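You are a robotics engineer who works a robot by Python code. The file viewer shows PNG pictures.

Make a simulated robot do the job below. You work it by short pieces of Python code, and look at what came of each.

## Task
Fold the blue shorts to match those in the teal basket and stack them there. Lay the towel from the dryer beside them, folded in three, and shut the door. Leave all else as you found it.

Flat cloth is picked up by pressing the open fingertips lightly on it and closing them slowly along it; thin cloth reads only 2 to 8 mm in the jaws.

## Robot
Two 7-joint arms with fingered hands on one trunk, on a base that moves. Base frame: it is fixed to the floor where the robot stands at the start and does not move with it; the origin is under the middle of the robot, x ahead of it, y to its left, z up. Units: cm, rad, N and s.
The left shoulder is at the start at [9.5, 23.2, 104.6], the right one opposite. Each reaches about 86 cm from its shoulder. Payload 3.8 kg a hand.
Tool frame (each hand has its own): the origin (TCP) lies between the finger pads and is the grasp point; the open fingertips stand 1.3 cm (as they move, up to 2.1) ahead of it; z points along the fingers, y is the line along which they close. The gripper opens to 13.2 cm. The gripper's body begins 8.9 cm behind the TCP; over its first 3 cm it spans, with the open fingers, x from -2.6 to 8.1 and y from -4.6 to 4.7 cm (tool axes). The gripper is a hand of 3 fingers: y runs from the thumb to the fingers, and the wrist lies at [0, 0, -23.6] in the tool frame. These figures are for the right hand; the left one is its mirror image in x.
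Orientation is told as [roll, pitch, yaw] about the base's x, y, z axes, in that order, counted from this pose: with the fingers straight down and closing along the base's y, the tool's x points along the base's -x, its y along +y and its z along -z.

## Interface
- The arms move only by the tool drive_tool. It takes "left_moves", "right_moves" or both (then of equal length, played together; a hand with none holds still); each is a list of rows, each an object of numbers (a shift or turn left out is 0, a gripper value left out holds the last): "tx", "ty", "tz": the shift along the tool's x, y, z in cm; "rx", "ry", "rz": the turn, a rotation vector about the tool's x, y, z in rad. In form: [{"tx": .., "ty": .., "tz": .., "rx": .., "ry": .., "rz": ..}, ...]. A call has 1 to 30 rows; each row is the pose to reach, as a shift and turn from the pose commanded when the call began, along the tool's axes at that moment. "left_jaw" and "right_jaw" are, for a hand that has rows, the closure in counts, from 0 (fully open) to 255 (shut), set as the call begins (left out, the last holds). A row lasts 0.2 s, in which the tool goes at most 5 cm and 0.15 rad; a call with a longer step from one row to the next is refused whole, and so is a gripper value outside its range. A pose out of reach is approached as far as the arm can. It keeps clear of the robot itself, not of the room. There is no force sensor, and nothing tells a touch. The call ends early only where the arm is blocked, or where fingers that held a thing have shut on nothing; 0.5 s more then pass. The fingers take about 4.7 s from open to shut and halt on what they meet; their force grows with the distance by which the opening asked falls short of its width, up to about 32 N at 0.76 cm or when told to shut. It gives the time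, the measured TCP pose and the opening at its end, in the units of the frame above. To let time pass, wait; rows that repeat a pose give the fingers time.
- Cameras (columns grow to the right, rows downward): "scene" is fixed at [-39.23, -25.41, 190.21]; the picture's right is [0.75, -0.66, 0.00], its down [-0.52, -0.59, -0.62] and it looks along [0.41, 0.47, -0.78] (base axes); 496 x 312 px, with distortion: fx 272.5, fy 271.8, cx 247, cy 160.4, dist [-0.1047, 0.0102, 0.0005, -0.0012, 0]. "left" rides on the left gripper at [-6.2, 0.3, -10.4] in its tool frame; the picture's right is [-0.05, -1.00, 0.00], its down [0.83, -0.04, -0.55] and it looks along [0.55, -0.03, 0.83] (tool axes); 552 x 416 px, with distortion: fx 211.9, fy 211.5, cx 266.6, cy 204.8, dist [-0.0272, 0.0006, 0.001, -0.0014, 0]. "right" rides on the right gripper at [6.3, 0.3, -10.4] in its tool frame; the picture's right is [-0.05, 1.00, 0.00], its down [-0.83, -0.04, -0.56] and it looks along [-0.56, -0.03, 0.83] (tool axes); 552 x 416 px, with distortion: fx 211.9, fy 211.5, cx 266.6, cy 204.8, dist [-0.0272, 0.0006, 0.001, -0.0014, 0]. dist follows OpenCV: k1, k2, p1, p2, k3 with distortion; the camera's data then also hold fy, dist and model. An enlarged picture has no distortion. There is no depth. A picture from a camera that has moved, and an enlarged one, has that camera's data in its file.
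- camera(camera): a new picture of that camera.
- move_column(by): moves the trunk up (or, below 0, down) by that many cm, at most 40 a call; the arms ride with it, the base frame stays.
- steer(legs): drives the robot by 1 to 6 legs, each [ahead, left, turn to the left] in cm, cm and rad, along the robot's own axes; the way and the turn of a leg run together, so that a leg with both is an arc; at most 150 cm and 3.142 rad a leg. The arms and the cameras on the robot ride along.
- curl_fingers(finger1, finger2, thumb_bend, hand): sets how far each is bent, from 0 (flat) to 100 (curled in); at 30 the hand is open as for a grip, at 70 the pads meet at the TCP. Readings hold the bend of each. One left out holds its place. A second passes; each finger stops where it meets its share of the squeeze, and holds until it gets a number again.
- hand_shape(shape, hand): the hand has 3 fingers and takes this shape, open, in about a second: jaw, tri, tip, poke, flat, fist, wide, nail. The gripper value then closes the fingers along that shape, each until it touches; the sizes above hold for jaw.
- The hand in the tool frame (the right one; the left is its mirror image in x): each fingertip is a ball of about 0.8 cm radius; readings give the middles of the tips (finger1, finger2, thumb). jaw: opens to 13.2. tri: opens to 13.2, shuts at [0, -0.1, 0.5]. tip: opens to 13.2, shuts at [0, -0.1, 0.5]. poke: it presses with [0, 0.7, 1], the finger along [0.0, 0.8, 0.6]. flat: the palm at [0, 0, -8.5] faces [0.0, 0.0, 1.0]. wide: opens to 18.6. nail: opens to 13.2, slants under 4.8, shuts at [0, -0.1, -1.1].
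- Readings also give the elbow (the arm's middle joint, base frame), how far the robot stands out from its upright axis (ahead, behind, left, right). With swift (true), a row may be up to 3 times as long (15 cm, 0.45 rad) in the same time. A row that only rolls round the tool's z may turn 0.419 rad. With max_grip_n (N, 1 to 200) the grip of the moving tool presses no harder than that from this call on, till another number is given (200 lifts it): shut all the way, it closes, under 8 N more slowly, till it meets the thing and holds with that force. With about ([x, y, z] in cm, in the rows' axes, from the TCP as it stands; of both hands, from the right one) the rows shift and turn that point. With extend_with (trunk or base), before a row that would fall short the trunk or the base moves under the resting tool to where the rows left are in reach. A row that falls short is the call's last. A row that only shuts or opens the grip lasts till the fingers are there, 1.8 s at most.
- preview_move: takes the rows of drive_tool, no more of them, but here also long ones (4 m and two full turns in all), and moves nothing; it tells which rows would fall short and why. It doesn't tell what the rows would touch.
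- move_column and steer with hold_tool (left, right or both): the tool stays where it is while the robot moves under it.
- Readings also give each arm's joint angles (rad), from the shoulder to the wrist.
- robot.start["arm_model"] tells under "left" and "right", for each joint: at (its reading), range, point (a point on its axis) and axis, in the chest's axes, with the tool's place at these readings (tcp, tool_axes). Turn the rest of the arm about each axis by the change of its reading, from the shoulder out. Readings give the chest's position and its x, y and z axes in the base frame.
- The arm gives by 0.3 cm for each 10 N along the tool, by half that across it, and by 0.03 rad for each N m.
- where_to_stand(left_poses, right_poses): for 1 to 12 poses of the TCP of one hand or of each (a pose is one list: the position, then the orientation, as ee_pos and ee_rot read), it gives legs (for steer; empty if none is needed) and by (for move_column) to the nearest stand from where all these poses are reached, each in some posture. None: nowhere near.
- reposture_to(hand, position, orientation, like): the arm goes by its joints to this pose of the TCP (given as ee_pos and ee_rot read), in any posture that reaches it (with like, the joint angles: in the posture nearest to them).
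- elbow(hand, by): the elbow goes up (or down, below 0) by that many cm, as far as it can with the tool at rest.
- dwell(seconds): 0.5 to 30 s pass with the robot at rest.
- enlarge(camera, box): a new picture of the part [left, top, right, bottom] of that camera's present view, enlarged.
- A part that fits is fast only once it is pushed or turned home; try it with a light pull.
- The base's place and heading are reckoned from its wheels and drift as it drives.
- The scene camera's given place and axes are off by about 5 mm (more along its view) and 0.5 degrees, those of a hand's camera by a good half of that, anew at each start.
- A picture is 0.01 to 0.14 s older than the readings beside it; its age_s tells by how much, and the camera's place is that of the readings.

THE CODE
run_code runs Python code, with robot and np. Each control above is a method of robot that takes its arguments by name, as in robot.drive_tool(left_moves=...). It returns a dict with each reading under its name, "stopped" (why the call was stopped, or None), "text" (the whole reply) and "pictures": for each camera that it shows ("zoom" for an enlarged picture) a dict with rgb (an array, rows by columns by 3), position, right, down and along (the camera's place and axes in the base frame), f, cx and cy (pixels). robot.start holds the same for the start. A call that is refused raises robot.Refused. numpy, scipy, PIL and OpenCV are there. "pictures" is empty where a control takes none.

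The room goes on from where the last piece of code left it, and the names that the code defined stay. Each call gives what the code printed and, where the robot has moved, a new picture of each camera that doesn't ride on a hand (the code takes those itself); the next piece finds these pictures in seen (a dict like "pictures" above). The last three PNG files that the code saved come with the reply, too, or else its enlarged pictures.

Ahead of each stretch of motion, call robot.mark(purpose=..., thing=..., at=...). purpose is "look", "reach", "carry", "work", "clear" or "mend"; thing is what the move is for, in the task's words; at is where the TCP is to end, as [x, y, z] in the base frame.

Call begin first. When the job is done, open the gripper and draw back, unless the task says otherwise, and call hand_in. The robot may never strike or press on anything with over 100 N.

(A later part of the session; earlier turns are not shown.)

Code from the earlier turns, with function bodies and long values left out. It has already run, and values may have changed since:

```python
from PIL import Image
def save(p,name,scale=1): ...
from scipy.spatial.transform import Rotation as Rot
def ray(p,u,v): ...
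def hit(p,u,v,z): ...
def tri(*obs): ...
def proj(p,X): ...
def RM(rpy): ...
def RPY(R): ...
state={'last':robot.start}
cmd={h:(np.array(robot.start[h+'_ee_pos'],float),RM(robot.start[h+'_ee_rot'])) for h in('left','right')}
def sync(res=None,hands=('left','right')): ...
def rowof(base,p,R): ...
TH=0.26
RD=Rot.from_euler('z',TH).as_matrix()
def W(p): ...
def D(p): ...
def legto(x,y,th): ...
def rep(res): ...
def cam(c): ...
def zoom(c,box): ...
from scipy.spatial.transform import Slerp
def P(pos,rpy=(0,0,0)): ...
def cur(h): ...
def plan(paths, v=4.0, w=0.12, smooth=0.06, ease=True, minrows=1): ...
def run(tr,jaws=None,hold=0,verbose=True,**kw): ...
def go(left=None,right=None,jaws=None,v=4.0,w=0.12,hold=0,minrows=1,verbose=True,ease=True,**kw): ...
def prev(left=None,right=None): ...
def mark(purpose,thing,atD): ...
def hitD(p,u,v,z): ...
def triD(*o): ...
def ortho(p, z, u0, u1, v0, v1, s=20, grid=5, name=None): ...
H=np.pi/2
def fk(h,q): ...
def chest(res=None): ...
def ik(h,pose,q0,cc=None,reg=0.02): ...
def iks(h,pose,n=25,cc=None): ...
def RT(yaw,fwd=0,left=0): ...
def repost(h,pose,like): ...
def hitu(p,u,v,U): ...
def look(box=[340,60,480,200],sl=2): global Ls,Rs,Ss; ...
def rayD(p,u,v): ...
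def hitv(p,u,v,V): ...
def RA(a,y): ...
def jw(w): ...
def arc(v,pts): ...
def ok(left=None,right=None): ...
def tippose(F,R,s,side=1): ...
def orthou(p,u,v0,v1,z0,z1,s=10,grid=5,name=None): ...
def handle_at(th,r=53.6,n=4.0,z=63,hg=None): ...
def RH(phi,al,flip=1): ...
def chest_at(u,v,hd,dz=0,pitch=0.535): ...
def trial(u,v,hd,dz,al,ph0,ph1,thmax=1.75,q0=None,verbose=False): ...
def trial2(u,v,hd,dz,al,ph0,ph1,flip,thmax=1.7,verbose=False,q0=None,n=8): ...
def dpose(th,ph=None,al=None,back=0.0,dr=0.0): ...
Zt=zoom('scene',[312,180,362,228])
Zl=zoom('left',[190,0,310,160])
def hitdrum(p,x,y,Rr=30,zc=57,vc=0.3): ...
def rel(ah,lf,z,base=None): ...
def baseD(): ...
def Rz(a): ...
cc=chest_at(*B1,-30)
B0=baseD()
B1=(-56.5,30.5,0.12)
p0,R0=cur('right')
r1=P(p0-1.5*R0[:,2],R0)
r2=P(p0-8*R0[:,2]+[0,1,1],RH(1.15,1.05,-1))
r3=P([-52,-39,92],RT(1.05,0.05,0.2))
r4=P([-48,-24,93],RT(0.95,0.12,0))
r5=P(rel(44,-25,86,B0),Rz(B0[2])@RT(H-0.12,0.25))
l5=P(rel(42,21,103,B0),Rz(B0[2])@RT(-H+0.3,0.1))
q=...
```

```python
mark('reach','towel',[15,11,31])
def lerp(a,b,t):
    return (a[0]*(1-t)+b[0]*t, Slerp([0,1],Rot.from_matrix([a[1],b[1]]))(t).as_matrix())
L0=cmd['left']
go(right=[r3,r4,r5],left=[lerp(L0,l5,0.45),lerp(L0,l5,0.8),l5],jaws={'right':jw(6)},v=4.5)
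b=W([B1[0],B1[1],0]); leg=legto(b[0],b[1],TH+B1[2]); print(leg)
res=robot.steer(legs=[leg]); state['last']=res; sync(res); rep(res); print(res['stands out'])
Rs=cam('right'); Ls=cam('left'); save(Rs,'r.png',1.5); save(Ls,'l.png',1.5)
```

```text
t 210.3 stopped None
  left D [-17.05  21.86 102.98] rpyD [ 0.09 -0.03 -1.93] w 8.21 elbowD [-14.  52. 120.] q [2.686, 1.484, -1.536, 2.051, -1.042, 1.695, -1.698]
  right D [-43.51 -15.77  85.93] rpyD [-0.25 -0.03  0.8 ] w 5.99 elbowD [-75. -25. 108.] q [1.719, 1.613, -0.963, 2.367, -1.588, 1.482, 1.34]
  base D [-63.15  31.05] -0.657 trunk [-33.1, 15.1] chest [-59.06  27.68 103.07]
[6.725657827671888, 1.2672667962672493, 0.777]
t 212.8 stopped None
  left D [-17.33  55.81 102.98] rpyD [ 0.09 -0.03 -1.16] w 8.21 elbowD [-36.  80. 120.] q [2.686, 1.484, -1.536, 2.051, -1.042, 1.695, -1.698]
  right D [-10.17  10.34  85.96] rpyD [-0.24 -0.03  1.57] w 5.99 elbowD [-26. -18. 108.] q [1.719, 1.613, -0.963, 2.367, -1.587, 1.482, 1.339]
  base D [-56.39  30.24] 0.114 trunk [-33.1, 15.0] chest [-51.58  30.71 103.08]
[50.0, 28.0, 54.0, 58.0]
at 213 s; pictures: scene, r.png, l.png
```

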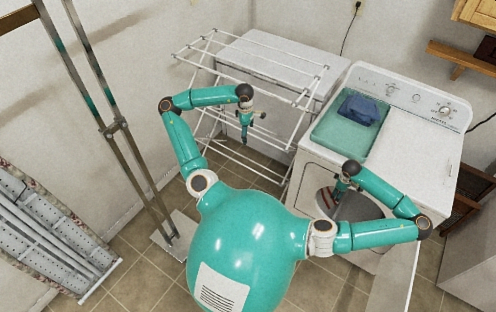

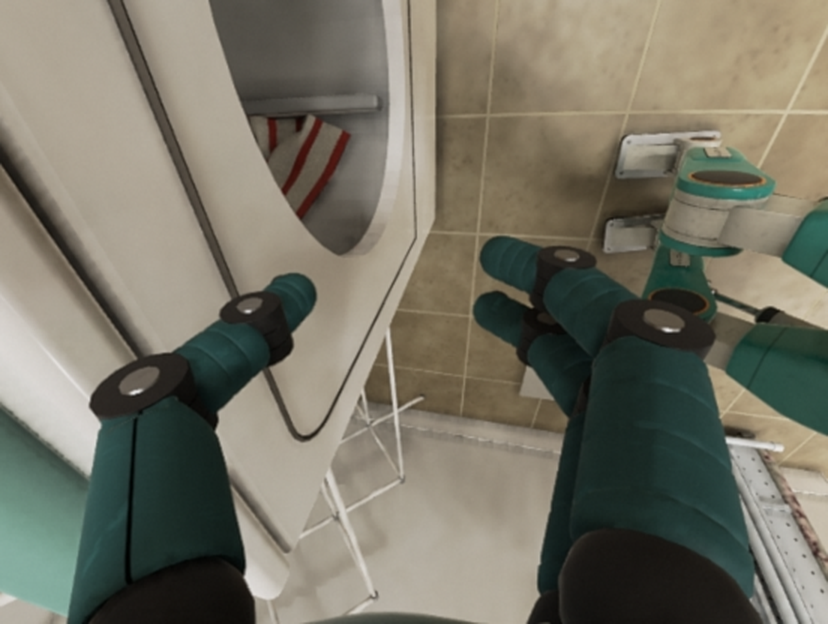

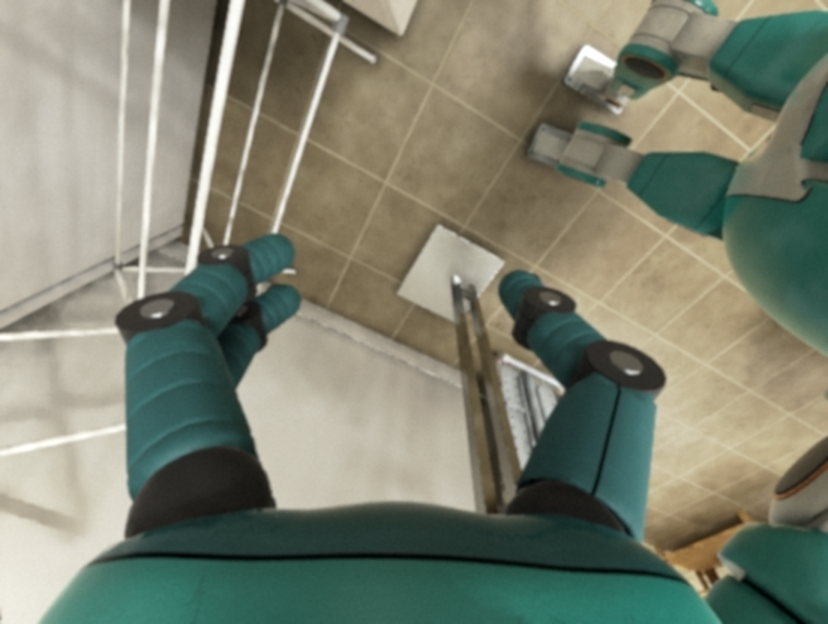

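```python
res=robot.move_column(by=-17); state['last']=res; sync(res); rep(res); print(res['stands out'],res['chest axes'])
```

```text
t 216.3 stopped None
  left D [-17.33  55.86  85.98] rpyD [ 0.1  -0.03 -1.16] w 8.21 elbowD [-28.  80.  95.] q [2.285, 1.415, -0.728, 2.15, -1.065, 2.011, -1.426]
  right D [-10.13  10.42  68.97] rpyD [-0.24 -0.03  1.57] w 5.99 elbowD [-23. -19.  86.] q [1.424, 1.567, -0.382, 2.47, -1.588, 1.686, 1.398]
  base D [-56.39  30.25] 0.114 trunk [-16.1, 32.0] chest [-47.96  31.16  86.59]
[50.0, 30.0, 54.0, 59.0] [[0.7057, 0.2795, -0.6511], [-0.3682, 0.9297, 0.0], [0.6054, 0.2398, 0.759]]
at 216 s; pictures: scene
```

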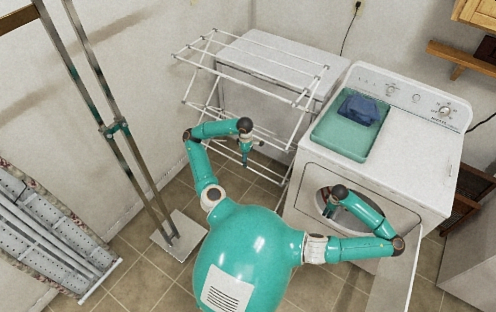

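```python
Rs=cam('right'); save(Rs,'r.png',1.5)
Z1=zoom('right',[60,20,260,190]); save(Z1,'z1.png',2)
q=np.array(state['last']['right_joint angles'])
seq=[P([-7,8,54],RT(H,0.35,0)),P([2,5,46],RT(H,0.45,0.05)),P([10,5,39],RT(H,0.35,0.2)),P([15,11,31],RT(H+0.3,0.2,0.36))]
for p in seq:
    q,e,m,el=ik('right',p,q,reg=0.08); print(D(p[0]).round(1),q.round(2),round(e,2),round(m,2),el.round(0),(D(p[0])-23.6*(RD.T@p[1])[:,2]).round(0))
ok(right=seq)
```

```text
[-7.  8. 54.] [ 1.21  1.55 -0.8   2.41 -2.21  1.32  1.41] 0.02 0.1 [-25. -20.  82.] [-15.   8.  76.]
[ 2.  5. 46.] [ 1.14  1.44 -0.88  2.03 -2.39  1.    1.24] 0.01 0.48 [-24. -19.  78.] [-8.  4. 67.]
[10.  5. 39.] [ 1.45  1.27 -1.25  1.46 -1.9   0.64  0.8 ] 0.0 0.96 [-19. -14.  77.] [ 2.  0. 61.]
[15. 11. 31.] [ 1.53  0.77 -1.16  0.58 -1.28  0.78 -0.32] 0.0 0.54 [-15.  -1.  69.] [10.  3. 53.]
at 216 s; pictures: scene, r.png, z1.png
```

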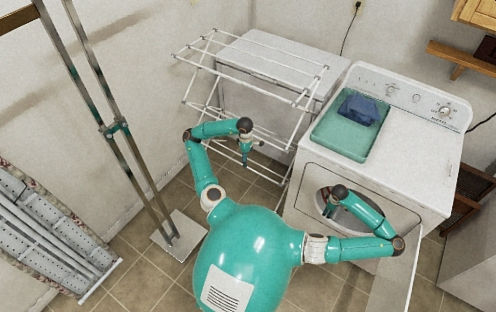

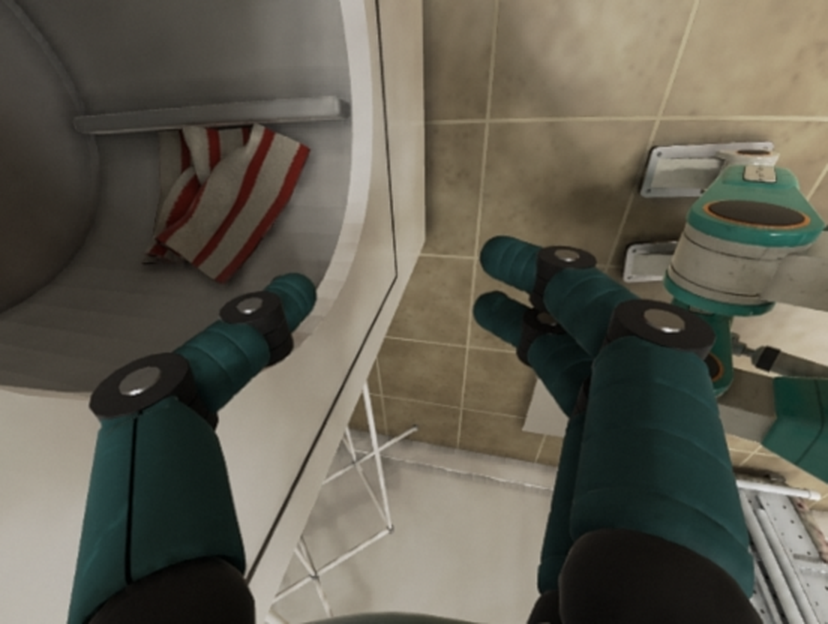

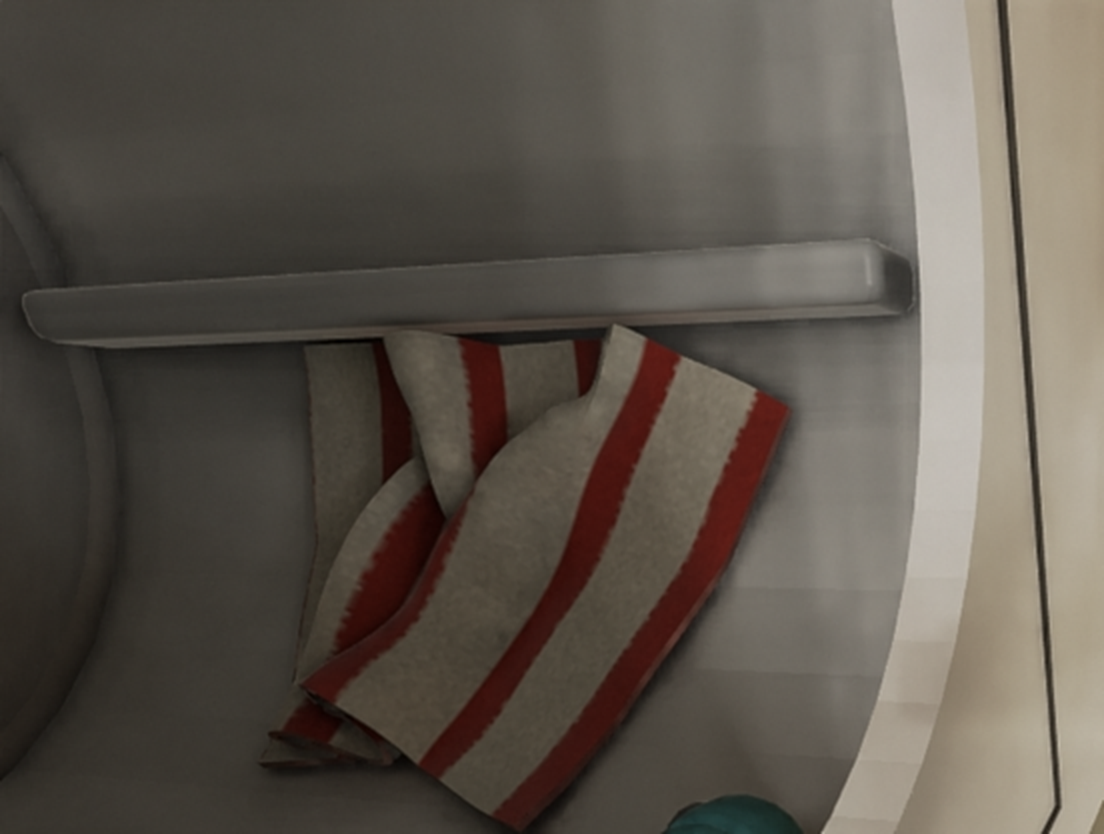

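```python
Z1a=Z1
for px in [(790,408),(520,830),(615,325),(303,685),(305,347),(260,763)]:
    print(px,hitdrum(Z1,px[0]/2,px[1]/2,29).round(1))
go(right=[P([-7,8,54],RT(H,0.35,0)),P([2,5,46],RT(H-0.1,0.45,0.05))],v=4)
Rs=cam('right'); save(Rs,'r.png',2)
```

```text
(790, 408) [13.7 11.2 30.1]
(520, 830) [24.3 27.  45.8]
(615, 325) [23.1  7.4 28.9]
(303, 685) [42.4 23.1 39.1]
(305, 347) [43.1  7.7 29. ]
(260, 763) [42.6 25.9 43.3]
t 218.3 stopped None
  left D [-17.33  55.85  85.97] rpyD [ 0.1  -0.03 -1.16] w 8.21 elbowD [-28.  80.  95.] q [2.286, 1.415, -0.728, 2.15, -1.065, 2.012, -1.426]
  right D [ 1.99  4.85 45.95] rpyD [-0.44 -0.09  1.49] w 5.99 elbowD [-26. -19.  75.] q [0.979, 1.353, -0.648, 2.018, -2.389, 1.089, 1.225]
  base D [-56.39  30.25] 0.114 trunk [-16.1, 32.0] chest [-47.96  31.16  86.56]
at 218 s; pictures: scene, r.png
```

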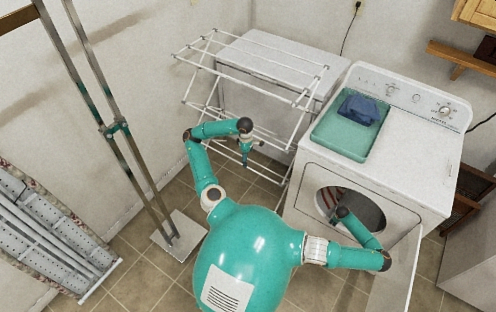

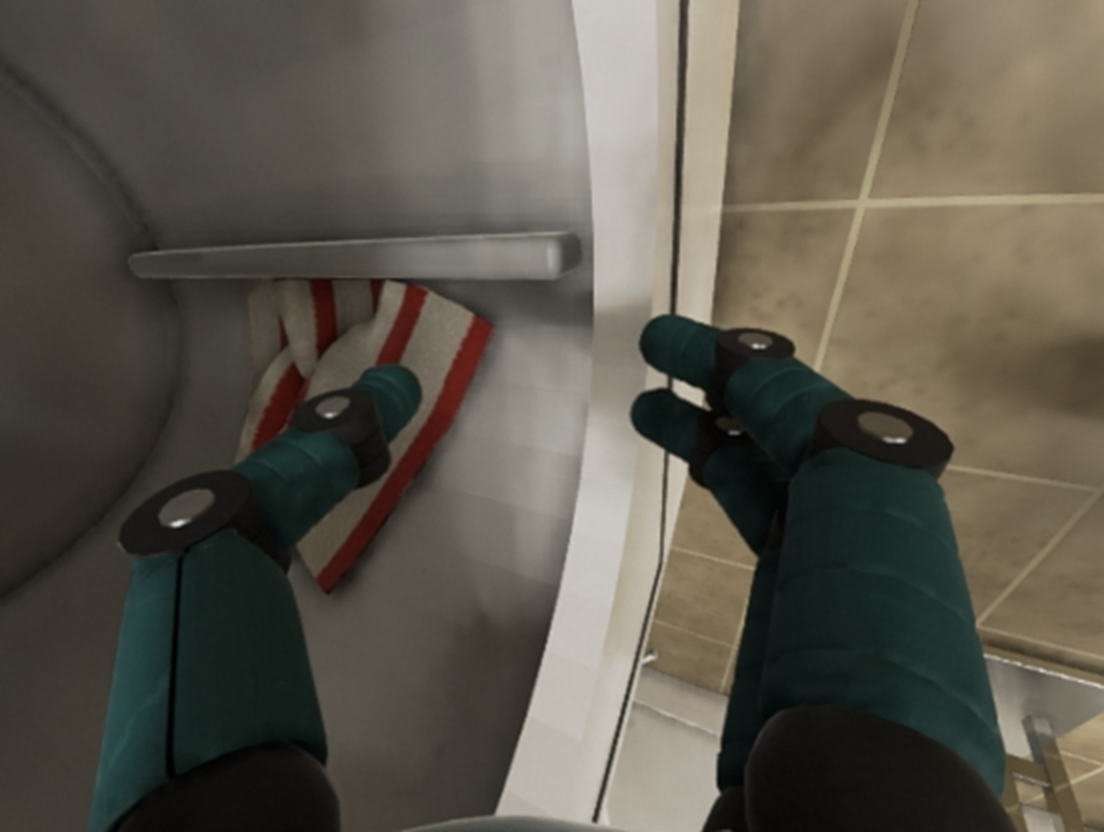

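```python
Z1b=zoom('right',[110,110,310,310]); save(Z1b,'z1.png',2)
Rb=Rs
for k,a,b in [('c1',(790,408),(493,326)),('c2',(520,830),(329,594)),('fold',(615,325),(386,280)),('stripe2 a',(681,355),(428,290)),('c3',(305,347),(250,293)),('baffle',(868,242),(548,233))]:
    X,e=triD((Z1a,a[0]/2,a[1]/2),(Rb,b[0]/2,b[1]/2)); print(k,X.round(2),e,'r',np.hypot(X[1]-0.3,X[2]-57).round(2))
```

```text
c1 [13.39 11.08 30.78] [0.07, 0.07] r 28.35
c2 [22.35 25.81 47.52] [0.02, 0.02] r 27.22
fold [20.82  7.09 32.21] [0.1, 0.1] r 25.7
stripe2 a [19.08  8.68 30.12] [0.07, 0.07] r 28.15
c3 [38.26  7.72 32.86] [0.46, 0.46] r 25.26
baffle [ 8.04  4.65 30.62] [0.04, 0.04] r 26.74
at 218 s; pictures: z1.png
```

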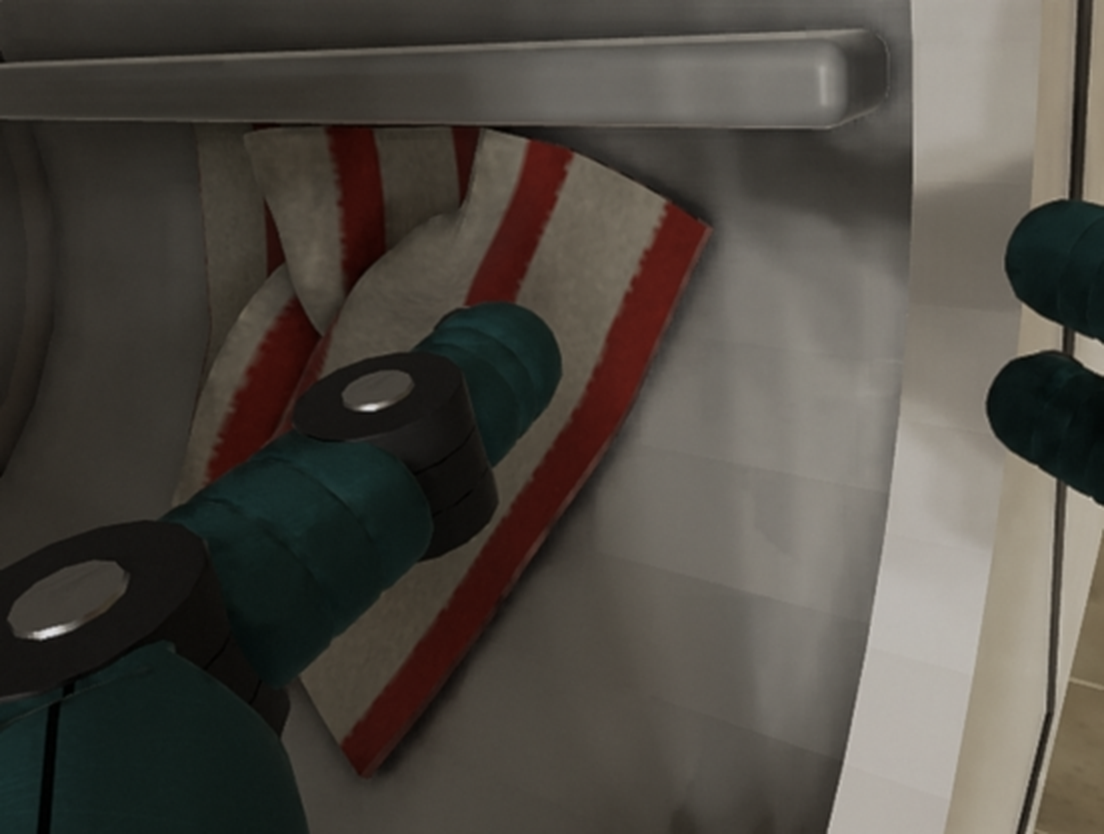

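```python
VC,ZC=-1.0,57.0
def drum(u,s,r,R0=28.9):
    a=s/R0; return np.array([u,VC+r*np.sin(a),ZC-r*np.cos(a)])
def drumR(s,yaw,fwd=0,R0=28.9):
    return Rot.from_rotvec([s/R0,0,0]).as_matrix()@RT(yaw,fwd)
ld=np.array([0.931,-0.364]); wd=np.array([0.364,0.931]); YW=H-0.37
E=np.array([13.4,12.5])+2.3*wd
G0=E+1.2*ld
pre=P([11,7,38],RT(H-0.2,0.3,0.25))
fin=P(drum(*G0,28),drumR(G0[1],YW))
q=np.array(state['last']['right_joint angles'])
for dz,px,pitch in [(-16.5,3.6,0.71),(-26,5.5,0.81),(-32,6.7,0.87)]:
    cc=chest_at(*baseD(),dz,pitch); cc=(cc[0]+Rz(TH+0.114)@[px,0,0],cc[1])
    for p in (pre,fin):
        qq,e,m,el=ik('right',p,q,cc,reg=0.08); print(dz,D(p[0]).round(1),qq.round(2),round(e,2),round(m,2),el.round(0),(D(p[0])-23.6*(RD.T@p[1])[:,2]).round(0))
go(right=pre,v=3.5)
res=robot.move_column(by=-11,hold_tool='right'); state['last']=res; sync(res); rep(res); print(res['stopped'],res['stands out'])
Rs=cam('right'); save(Rs,'r.png',2)
```

```text
-16.5 [11.  7. 38.] [ 1.49  1.2  -1.27  1.35 -1.74  0.65  0.86] 0.0 1.13 [-18. -12.  75.] [ 4.  1. 60.]
-16.5 [15.4 12.2 32.3] [ 1.64  0.64 -1.29  0.2  -0.93  1.03  0.1 ] 1.9 0.16 [-13.   5.  69.] [15.  1. 53.]
-26 [11.  7. 38.] [ 1.61  1.44 -1.15  1.66 -1.75  0.81  0.98] 0.0 0.86 [-18. -16.  71.] [ 4.  1. 60.]
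-26 [15.4 12.2 32.3] [ 1.74  1.02 -1.18  0.83 -1.14  1.08  0.47] 0.0 0.8 [-12.  -5.  65.] [15.  1. 53.]
-32 [11.  7. 38.] [ 1.69  1.56 -1.05  1.79 -1.7   0.92  1.01] 0.0 0.73 [-18. -17.  68.] [ 4.  1. 60.]
-32 [15.4 12.2 32.3] [ 1.83  1.2  -1.16  1.1  -1.18  1.1   0.64] 0.0 0.91 [-11.  -9.  62.] [15.  1. 53.]
t 220.2 stopped None
  left D [-17.32  55.85  85.95] rpyD [ 0.09 -0.03 -1.16] w 8.21 elbowD [-28.  80.  95.] q [2.286, 1.415, -0.728, 2.15, -1.065, 2.012, -1.426]
  right D [10.99  6.84 37.99] rpyD [-0.25 -0.3   1.41] w 5.99 elbowD [-21. -12.  69.] q [1.19, 1.054, -0.689, 1.335, -1.979, 0.92, 0.742]
  base D [-56.39  30.25] 0.114 trunk [-16.1, 32.0] chest [-47.96  31.17  86.56]
t 222.4 stopped None
  left D [-17.38  55.84  75.03] rpyD [ 0.09 -0.03 -1.16] w 8.21 elbowD [-25.  81.  84.] q [2.496, 1.468, -0.756, 2.222, -0.944, 2.009, -1.335]
  right D [10.96  6.85 38.09] rpyD [-0.25 -0.3   1.41] w 5.99 elbowD [-20. -17.  64.] q [1.239, 1.356, -0.555, 1.74, -1.89, 1.082, 0.953]
  base D [-56.39  30.25] 0.114 trunk [-5.1, 43.0] chest [-44.44  31.6   74.79]
None [70.0, 30.0, 54.0, 58.0]
at 222 s; pictures: scene, r.png
```

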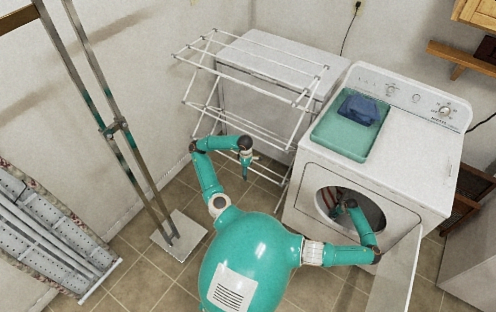

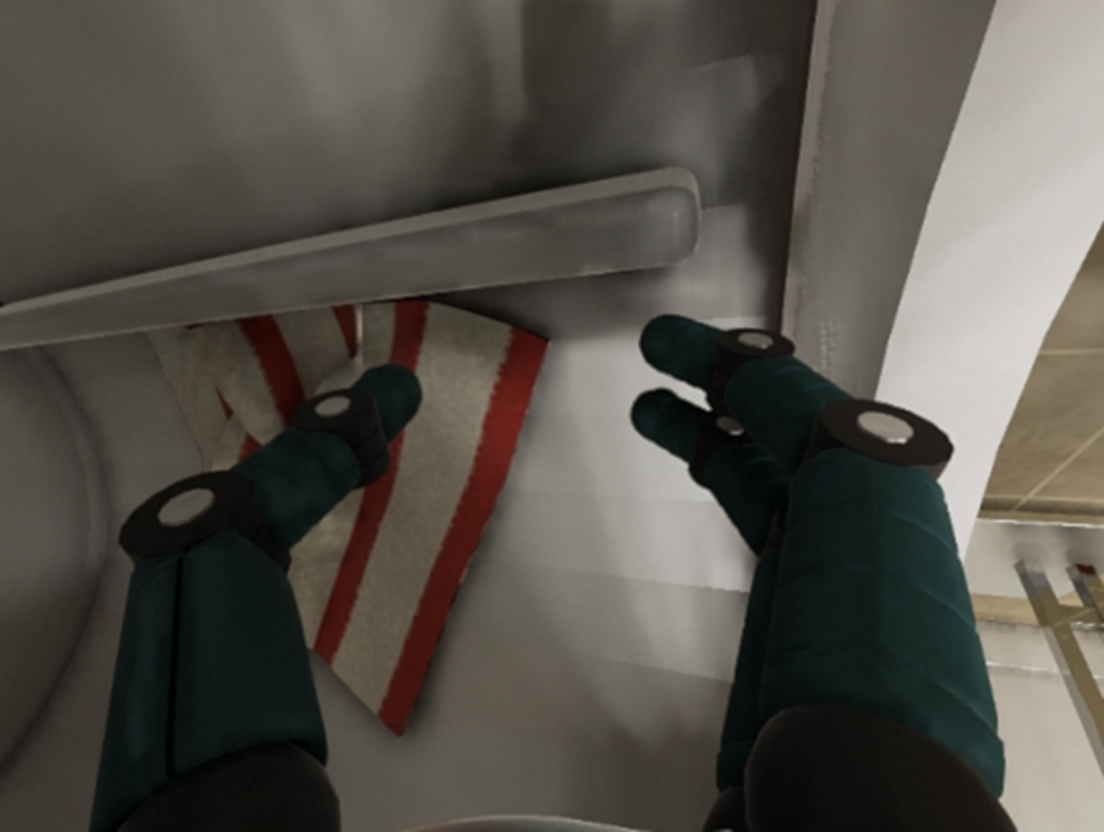

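```python
Rc=Rs
X,e=triD((Rb,493/2,326/2),(Rc,549/2,341/2),(Z1a,395,204)); print(X,e)
X,e=triD((Rb,329/2,594/2),(Rc,402/2,736/2),(Z1a,260,415)); print(X,e)
hov=P(drum(*G0,24.8),drumR(G0[1],YW))
if ok(right=[hov,fin]): go(right=hov,jaws={'right':jw(3.8)},v=2.5,w=0.1)
Rs=cam('right'); save(Rs,'r.png',2)
```

```text
[13.1  10.96 31.17] [0.14, 0.1, 0.08]
[22.24 25.7  47.64] [0.08, 0.11, 0.07]
t 224.0 stopped None
  left D [-17.35  55.84  74.98] rpyD [ 0.09 -0.03 -1.16] w 8.21 elbowD [-25.  81.  84.] q [2.494, 1.468, -0.756, 2.222, -0.946, 2.009, -1.335]
  right D [15.36 10.76 35.08] rpyD [ 0.2  -0.46  1.15] w 3.73 elbowD [-13.  -8.  60.] q [1.518, 1.04, -0.588, 1.058, -1.55, 1.337, 0.639]
  base D [-56.39  30.25] 0.114 trunk [-5.1, 43.0] chest [-44.43  31.59  74.79]
at 224 s; pictures: scene, r.png
```

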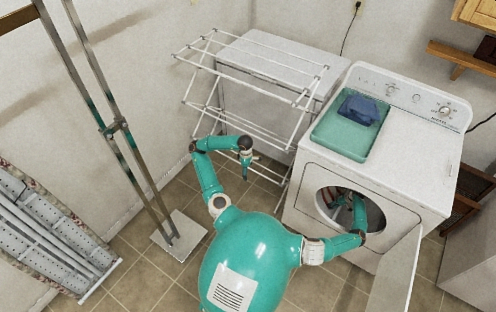

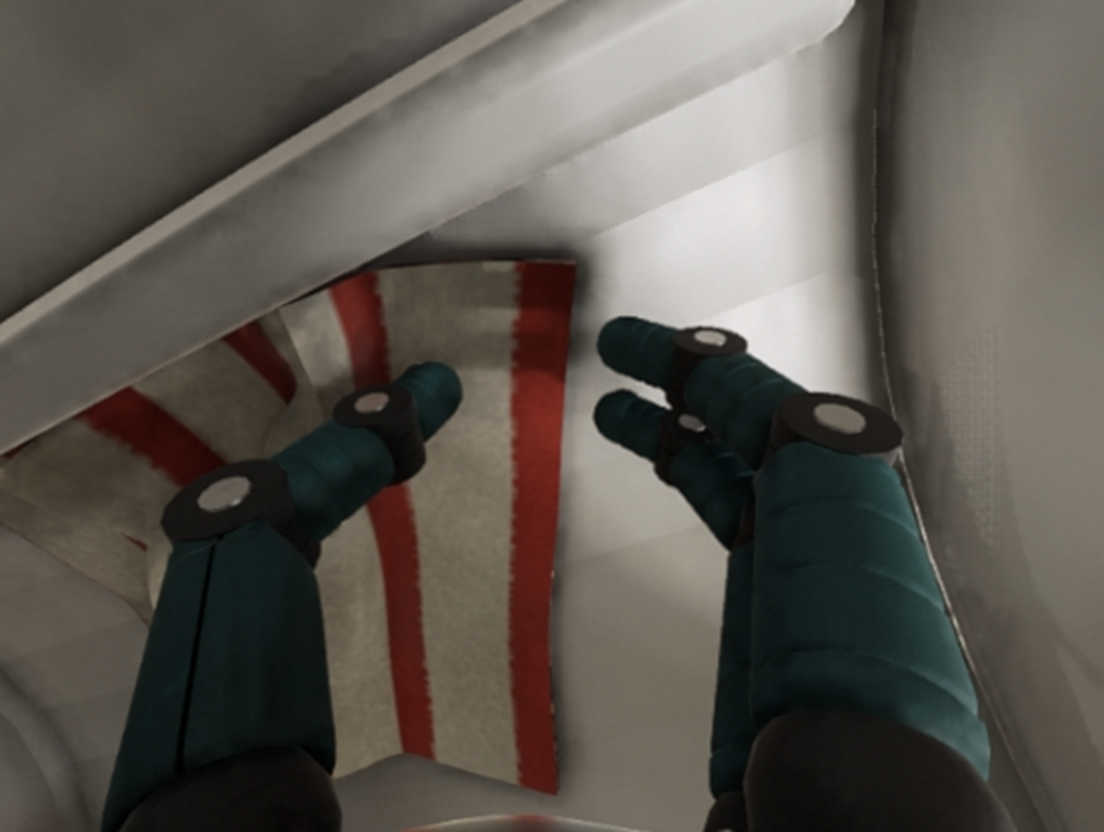

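```python
Rd=Rs
def intool(X,h='right'):
    res=state['last']; p=np.array(res[h+'_ee_pos']); R=RM(res[h+'_ee_rot']); return R.T@(W(X)-p)
for k,o in [('c1',[(Rd,576/2,262/2),(Rc,549/2,341/2),(Rb,493/2,326/2)]),('c1 2',[(Rd,576/2,262/2),(Rc,549/2,341/2)]),('s1',[(Rd,517/2,261/2),(Rc,513/2,326/2),(Rb,474/2,315/2)]),('s2',[(Rd,377/2,271/2),(Rc,429/2,301/2),(Rb,428/2,290/2)]),('c2',[(Rd,558/2,794/2),(Rc,402/2,736/2),(Rb,329/2,594/2)])]:
    X,e=triD(*o); print(k,X.round(2),e,'r',np.hypot(X[1]-VC,X[2]-ZC).round(2),'tool',intool(X).round(2))
print(state['last']['right_fingertips'])
for px in [(570,340),(565,400),(560,480)]:
    X=hitdrum(Rd,px[0]/2,px[1]/2,28.5,ZC,VC); print(intool(X).round(2))
```

```text
c1 [12.87 10.62 31.47] [0.15, 0.07, 0.1] r 28.05 tool [2.62 1.63 3.12]
c1 2 [12.87 10.69 31.32] [0.1, 0.1] r 28.22 tool [2.62 1.63 3.29]
s1 [14.61 10.   31.  ] [0.16, 0.03, 0.15] r 28.23 tool [ 2.7  -0.27  3.23]
s2 [18.71  8.4  30.49] [0.13, 0.04, 0.1] r 28.13 tool [ 2.75 -4.68  2.9 ]
c2 [22.33 25.61 47.71] [0.21, 0.07, 0.19] r 28.18 tool [-20.29   0.45  -4.09]
[[1.19, 2.66, 0.44], [-1.25, 2.59, 0.53], [0.06, -2.75, 0.42]]
[-0.15  1.43  3.63]
[-2.64  1.22  3.48]
[-6.38  0.94  2.93]
at 224 s; pictures: none, as the robot has not moved
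```

```python
def tsh(h,d,base=None):
    p,R=base or cmd[h]; return (p+R@np.array(d,float),R)
hovc=cmd['right']
go(right=tsh('right',[0.5,0.25,2.65]),v=0.8,verbose=False)
res=state['last']; print('defl',(cmd['right'][1].T@(np.array(res['right_ee_pos'])-cmd['right'][0])).round(2),res['right_fingertips'])
Rs=cam('right'); save(Rs,'r.png',2)
```

```text
defl [ 0.07 -0.08 -0.08] [[1.19, 2.66, 0.44], [-1.17, 2.67, 0.55], [-0.02, -2.64, 0.42]]
at 225 s; pictures: scene, r.png
```

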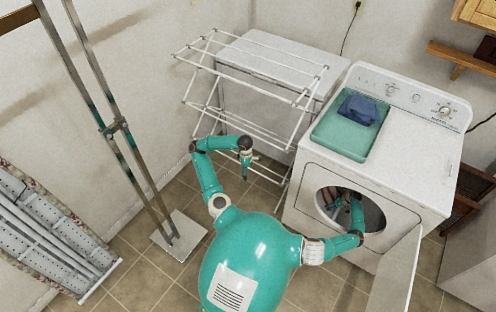

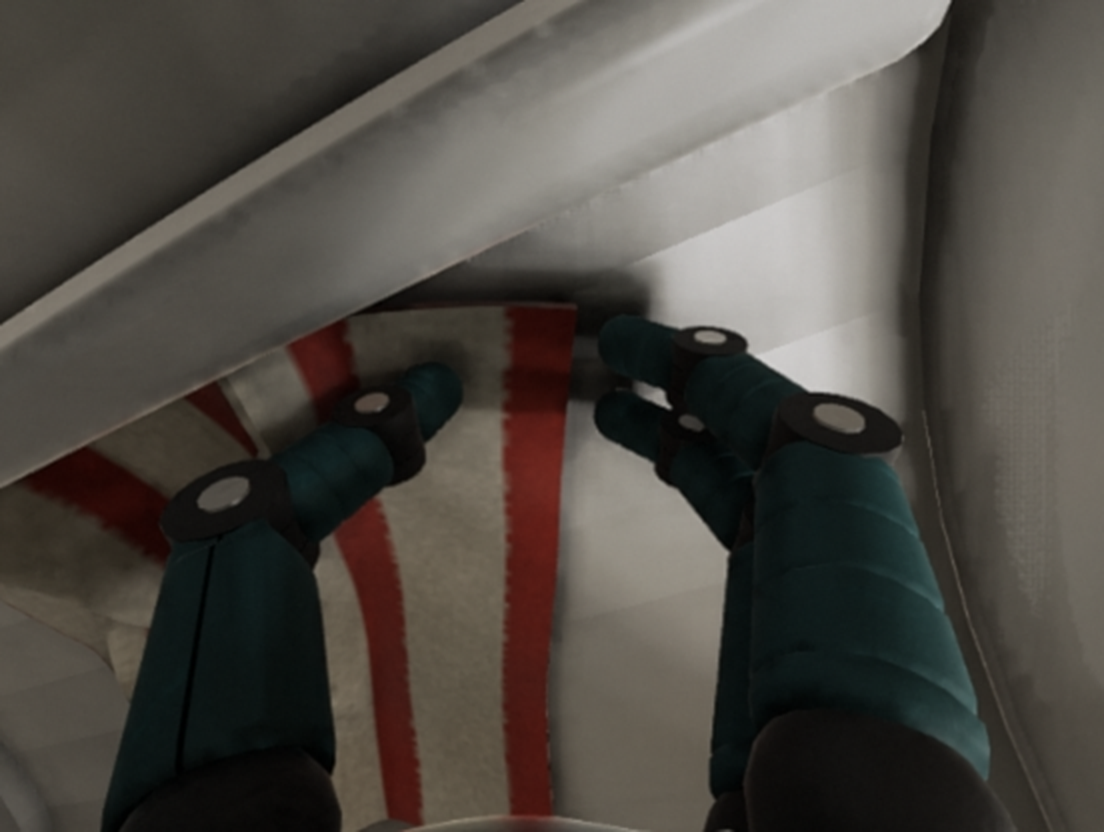

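```python
def defl(h):
    res=state['last']; return (cmd[h][1].T@(np.array(res[h+'_ee_pos'])-cmd[h][0])).round(2)
go(right=tsh('right',[0,0,0.6]),v=0.5,verbose=False)
print(defl('right'),state['last']['right_fingertips'])
Rs=cam('right'); save(Rs,'r.png',2)
```

```text
right off cmd by [ 0.17 -0.22  0.42]
[-0.07 -0.16 -0.47] [[1.19, 2.66, 0.44], [-1.17, 2.67, 0.55], [-0.08, -2.54, 0.25]]
at 226 s; pictures: scene, r.png
```

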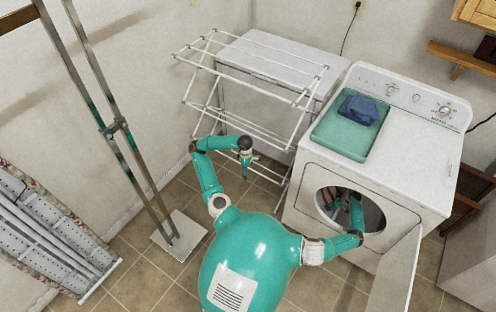

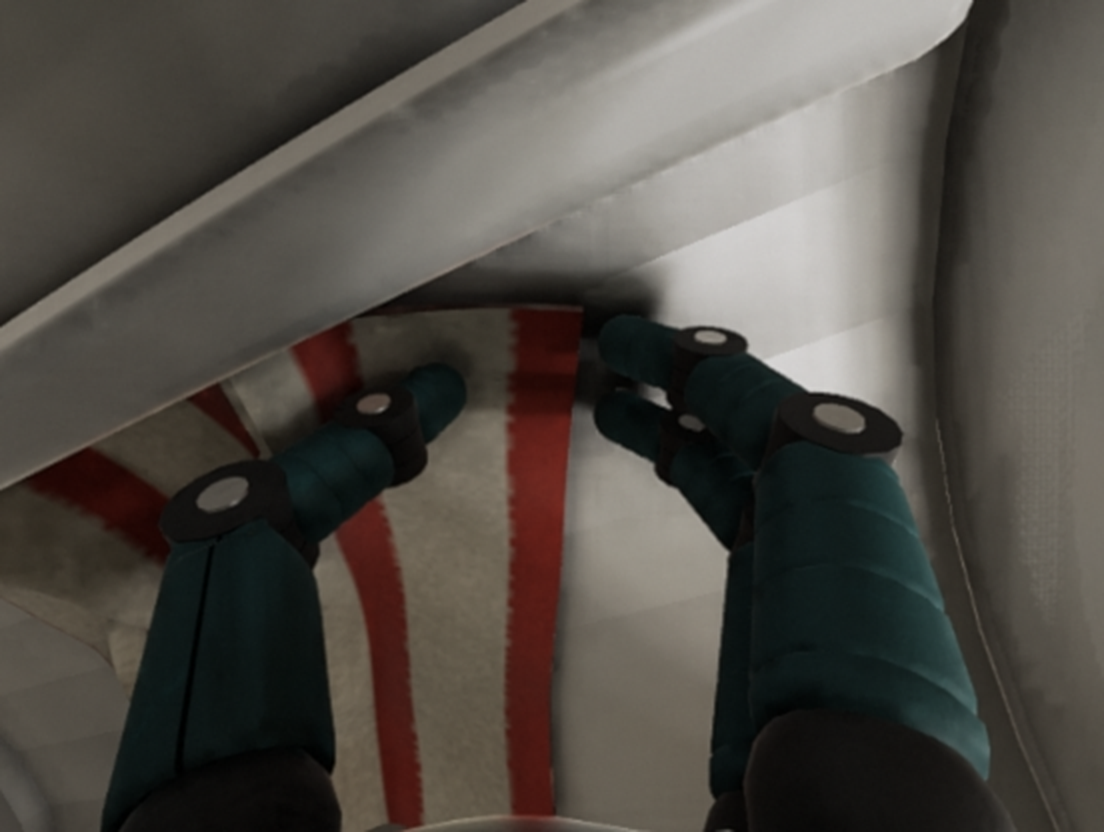

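```python
p,R=cmd['right']; T=p+R@np.array([0,-2.65,0.42-0.2]); R2=R@Rot.from_rotvec([0.09,0,0]).as_matrix()
def thumb_at(T,R,y): return (T-R@np.array([0,-y,0.42]),R)
go(right=thumb_at(T,R2,2.65),verbose=False,minrows=2); print(defl('right'),state['last']['right_fingertips'])
ys=[2.4,2.1,1.8,1.5,1.25,1.0,0.9,0.9,0.9,0.9]
run({'right':[thumb_at(T,R2,y) for y in ys]},jaws={'right':255})
print(defl('right'),state['last']['right_fingertips'])
Rs=cam('right'); save(Rs,'r.png',2)
```

```text
right off cmd by [ 0.04 -0.22  0.56]
[-0.08 -0.06 -0.59] [[1.18, 2.65, 0.4], [-1.21, 2.6, 0.56], [0.04, -3.15, 0.5]]
t 229.8 stopped None
  left D [-17.43  55.85  75.01] rpyD [ 0.09 -0.03 -1.16] w 8.21 elbowD [-25.  81.  84.] q [2.492, 1.468, -0.756, 2.222, -0.946, 2.009, -1.337]
  right D [16.54 11.09 32.41] rpyD [ 0.1  -0.46  1.16] w 0.0 elbowD [-14.  -8.  59.] q [1.487, 1.016, -0.607, 1.068, -1.621, 1.211, 0.658]
  base D [-56.39  30.25] 0.114 trunk [-5.1, 43.0] chest [-44.49  31.58  74.83]
   right off cmd by [-0.   -0.21  0.51]
[-0.05 -0.03 -0.55] [[1.14, 0.95, 0.62], [-1.13, 1.02, 0.62], [0.02, -1.03, 0.53]]
at 230 s; pictures: scene, r.png
```

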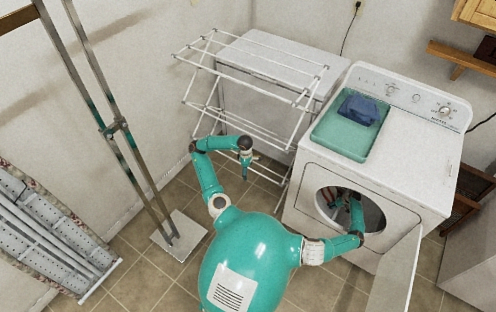

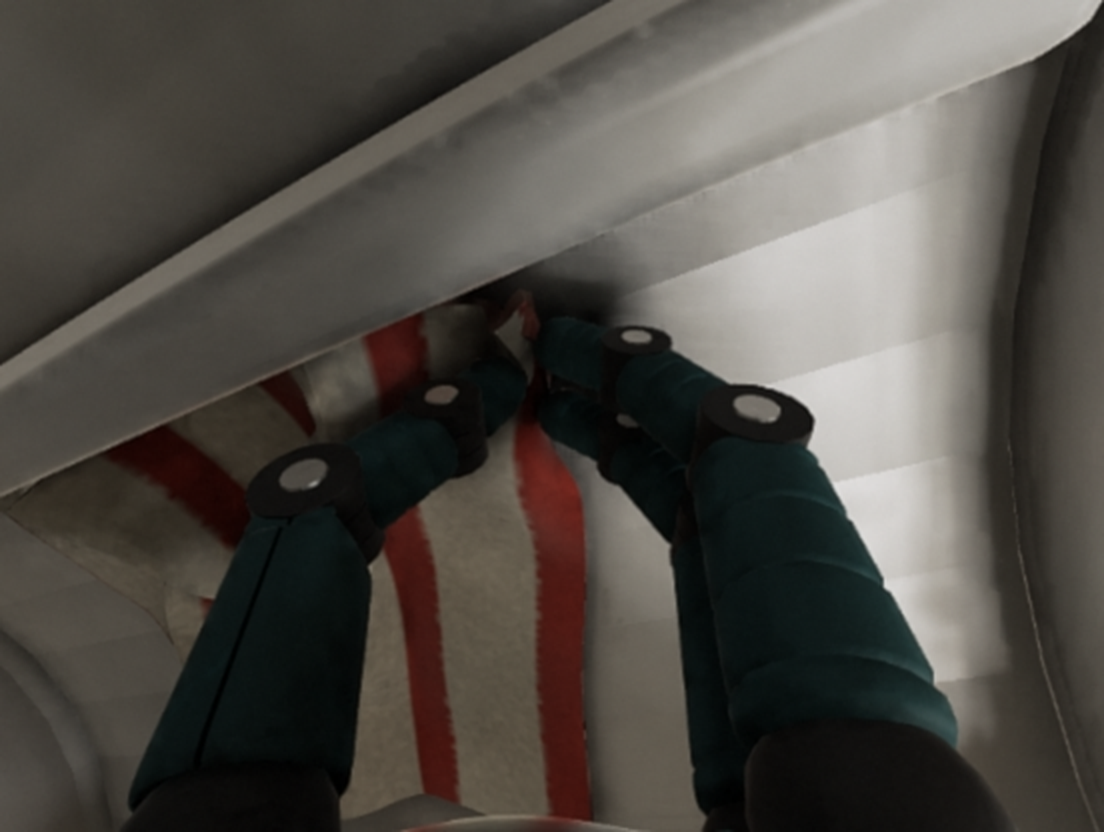

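```python
mark('carry','towel',[-10,10,86])
go(right=[tsh('right',[0,0,-3.5]),P([11,6,41],RT(H-0.2,0.3,0.2))],v=2.5)
print(state['last']['right_fingertips'])
Rs=cam('right'); save(Rs,'r.png',2)
```

```text
t 231.5 stopped None
  left D [-17.35  55.86  74.96] rpyD [ 0.09 -0.03 -1.16] w 8.21 elbowD [-25.  81.  84.] q [2.492, 1.468, -0.756, 2.222, -0.946, 2.009, -1.337]
  right D [11.08  5.96 40.93] rpyD [-0.26 -0.25  1.41] w 0.0 elbowD [-19. -17.  66.] q [1.299, 1.41, -0.574, 1.775, -1.869, 1.15, 0.977]
  base D [-56.38  30.25] 0.114 trunk [-5.1, 43.0] chest [-44.42  31.58  74.81]
[[1.22, 0.79, 0.62], [-1.18, 0.43, 0.39], [0.02, -0.48, 0.27]]
at 232 s; pictures: scene, r.png
```

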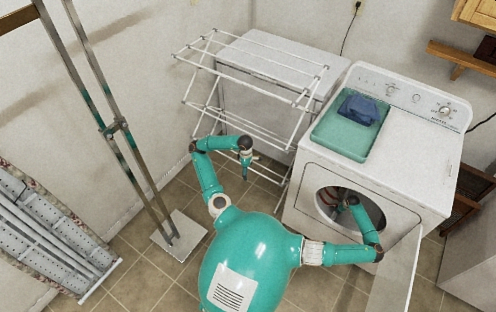

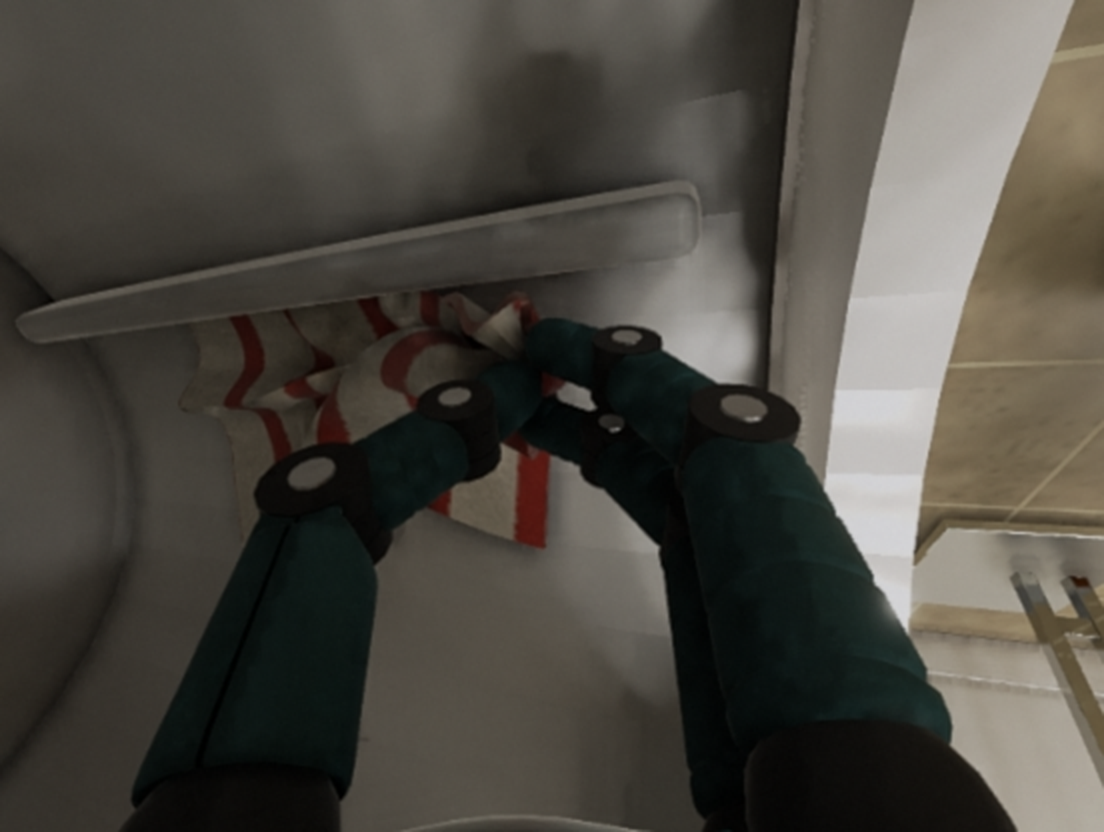

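```python
Zc=zoom('right',[205,130,325,260]); im=Zc['rgb'].astype(float); im=(255*(im/255)**0.6).astype(np.uint8); Image.fromarray(im).resize((1104,834),Image.LANCZOS).save('z1.png')
Zs=zoom('scene',[322,190,362,226]); save(Zs,'z2.png',2)
```

```text
at 232 s; pictures: z1.png, z2.png
```

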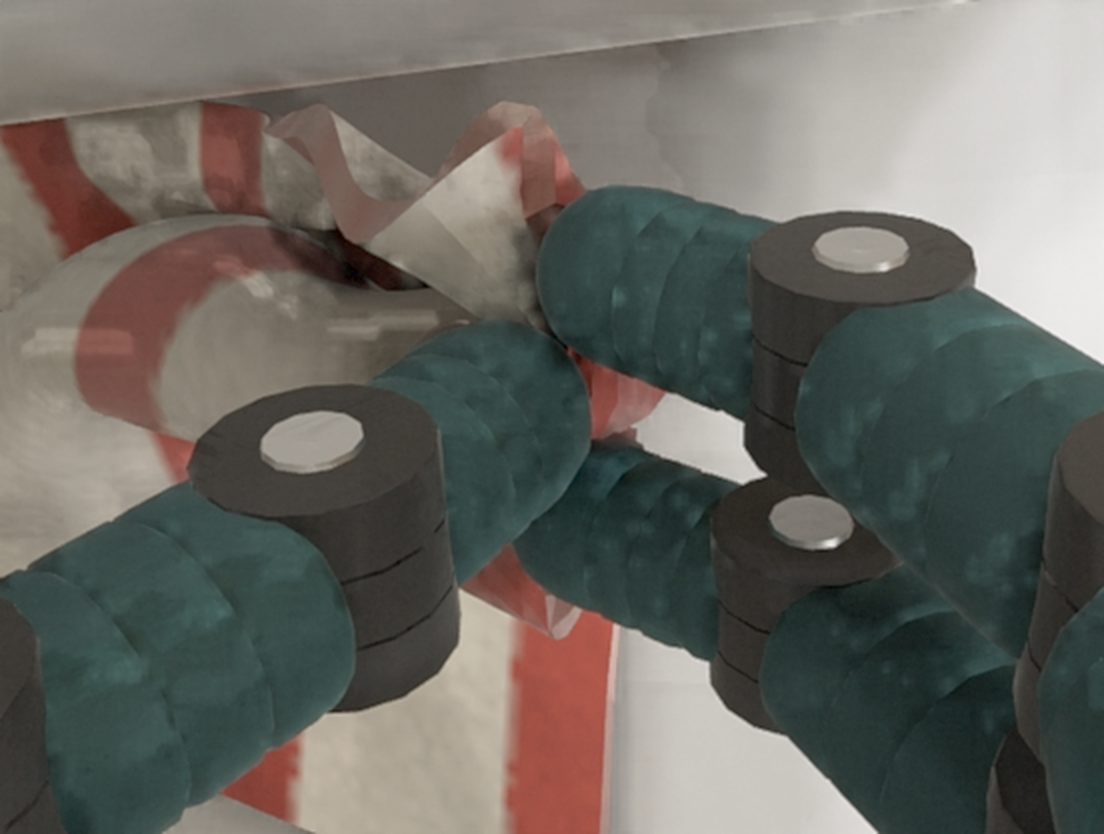

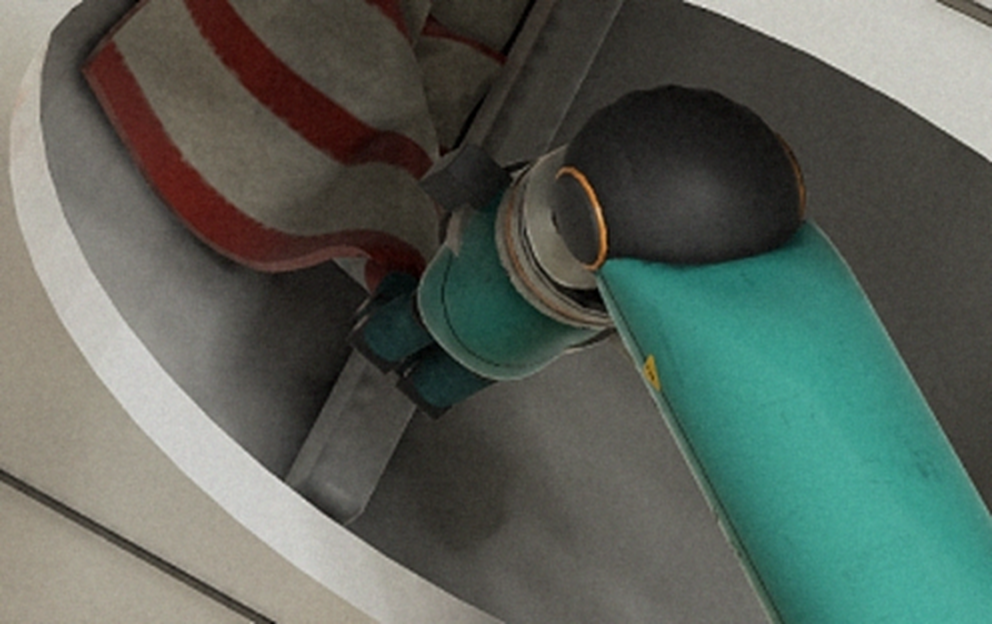

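```python
res=robot.move_column(by=11,hold_tool='right'); state['last']=res; sync(res); rep(res); print(res['stopped'])
seq=[P([2,5,47],RT(H-0.1,0.42,0.05)),P([-7,8,55],RT(H,0.33,0)),P([-9,10,68],RT(H,0.22,0))]
if ok(right=seq): go(right=seq,v=3.2)
print(state['last']['right_fingertips'])
Zc=zoom('right',[205,130,325,260]); im=Zc['rgb'].astype(float); im=(255*(im/255)**0.6).astype(np.uint8); Image.fromarray(im).resize((828,625),Image.LANCZOS).save('z1.png')
Zs=zoom('scene',[305,175,375,235]); save(Zs,'z2.png',2)
```

```text
t 234.0 stopped None
  left D [-17.3   55.85  85.93] rpyD [ 0.09 -0.03 -1.16] w 8.21 elbowD [-28.  80.  95.] q [2.276, 1.414, -0.724, 2.152, -1.068, 2.011, -1.426]
  right D [11.01  5.97 40.85] rpyD [-0.26 -0.25  1.41] w 0.0 elbowD [-21. -13.  71.] q [1.229, 1.122, -0.724, 1.41, -1.986, 0.977, 0.81]
  base D [-56.38  30.25] 0.114 trunk [-16.1, 32.0] chest [-48.    31.17  86.65]
None
t 237.1 stopped None
  left D [-17.34  55.84  85.95] rpyD [ 0.1  -0.03 -1.16] w 8.21 elbowD [-28.  80.  95.] q [2.281, 1.412, -0.723, 2.15, -1.066, 2.012, -1.424]
  right D [-9.02  9.95 68.05] rpyD [-0.22 -0.    1.57] w 0.0 elbowD [-22. -18.  86.] q [1.464, 1.548, -0.466, 2.419, -1.614, 1.7, 1.36]
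  base D [-56.39  30.25] 0.114 trunk [-16.1, 32.0] chest [-47.98  31.16  86.58]
[[1.13, 0.79, 0.66], [-1.18, 0.43, 0.39], [0.03, -0.42, 0.27]]
at 238 s; pictures: scene, z1.png, z2.png
```

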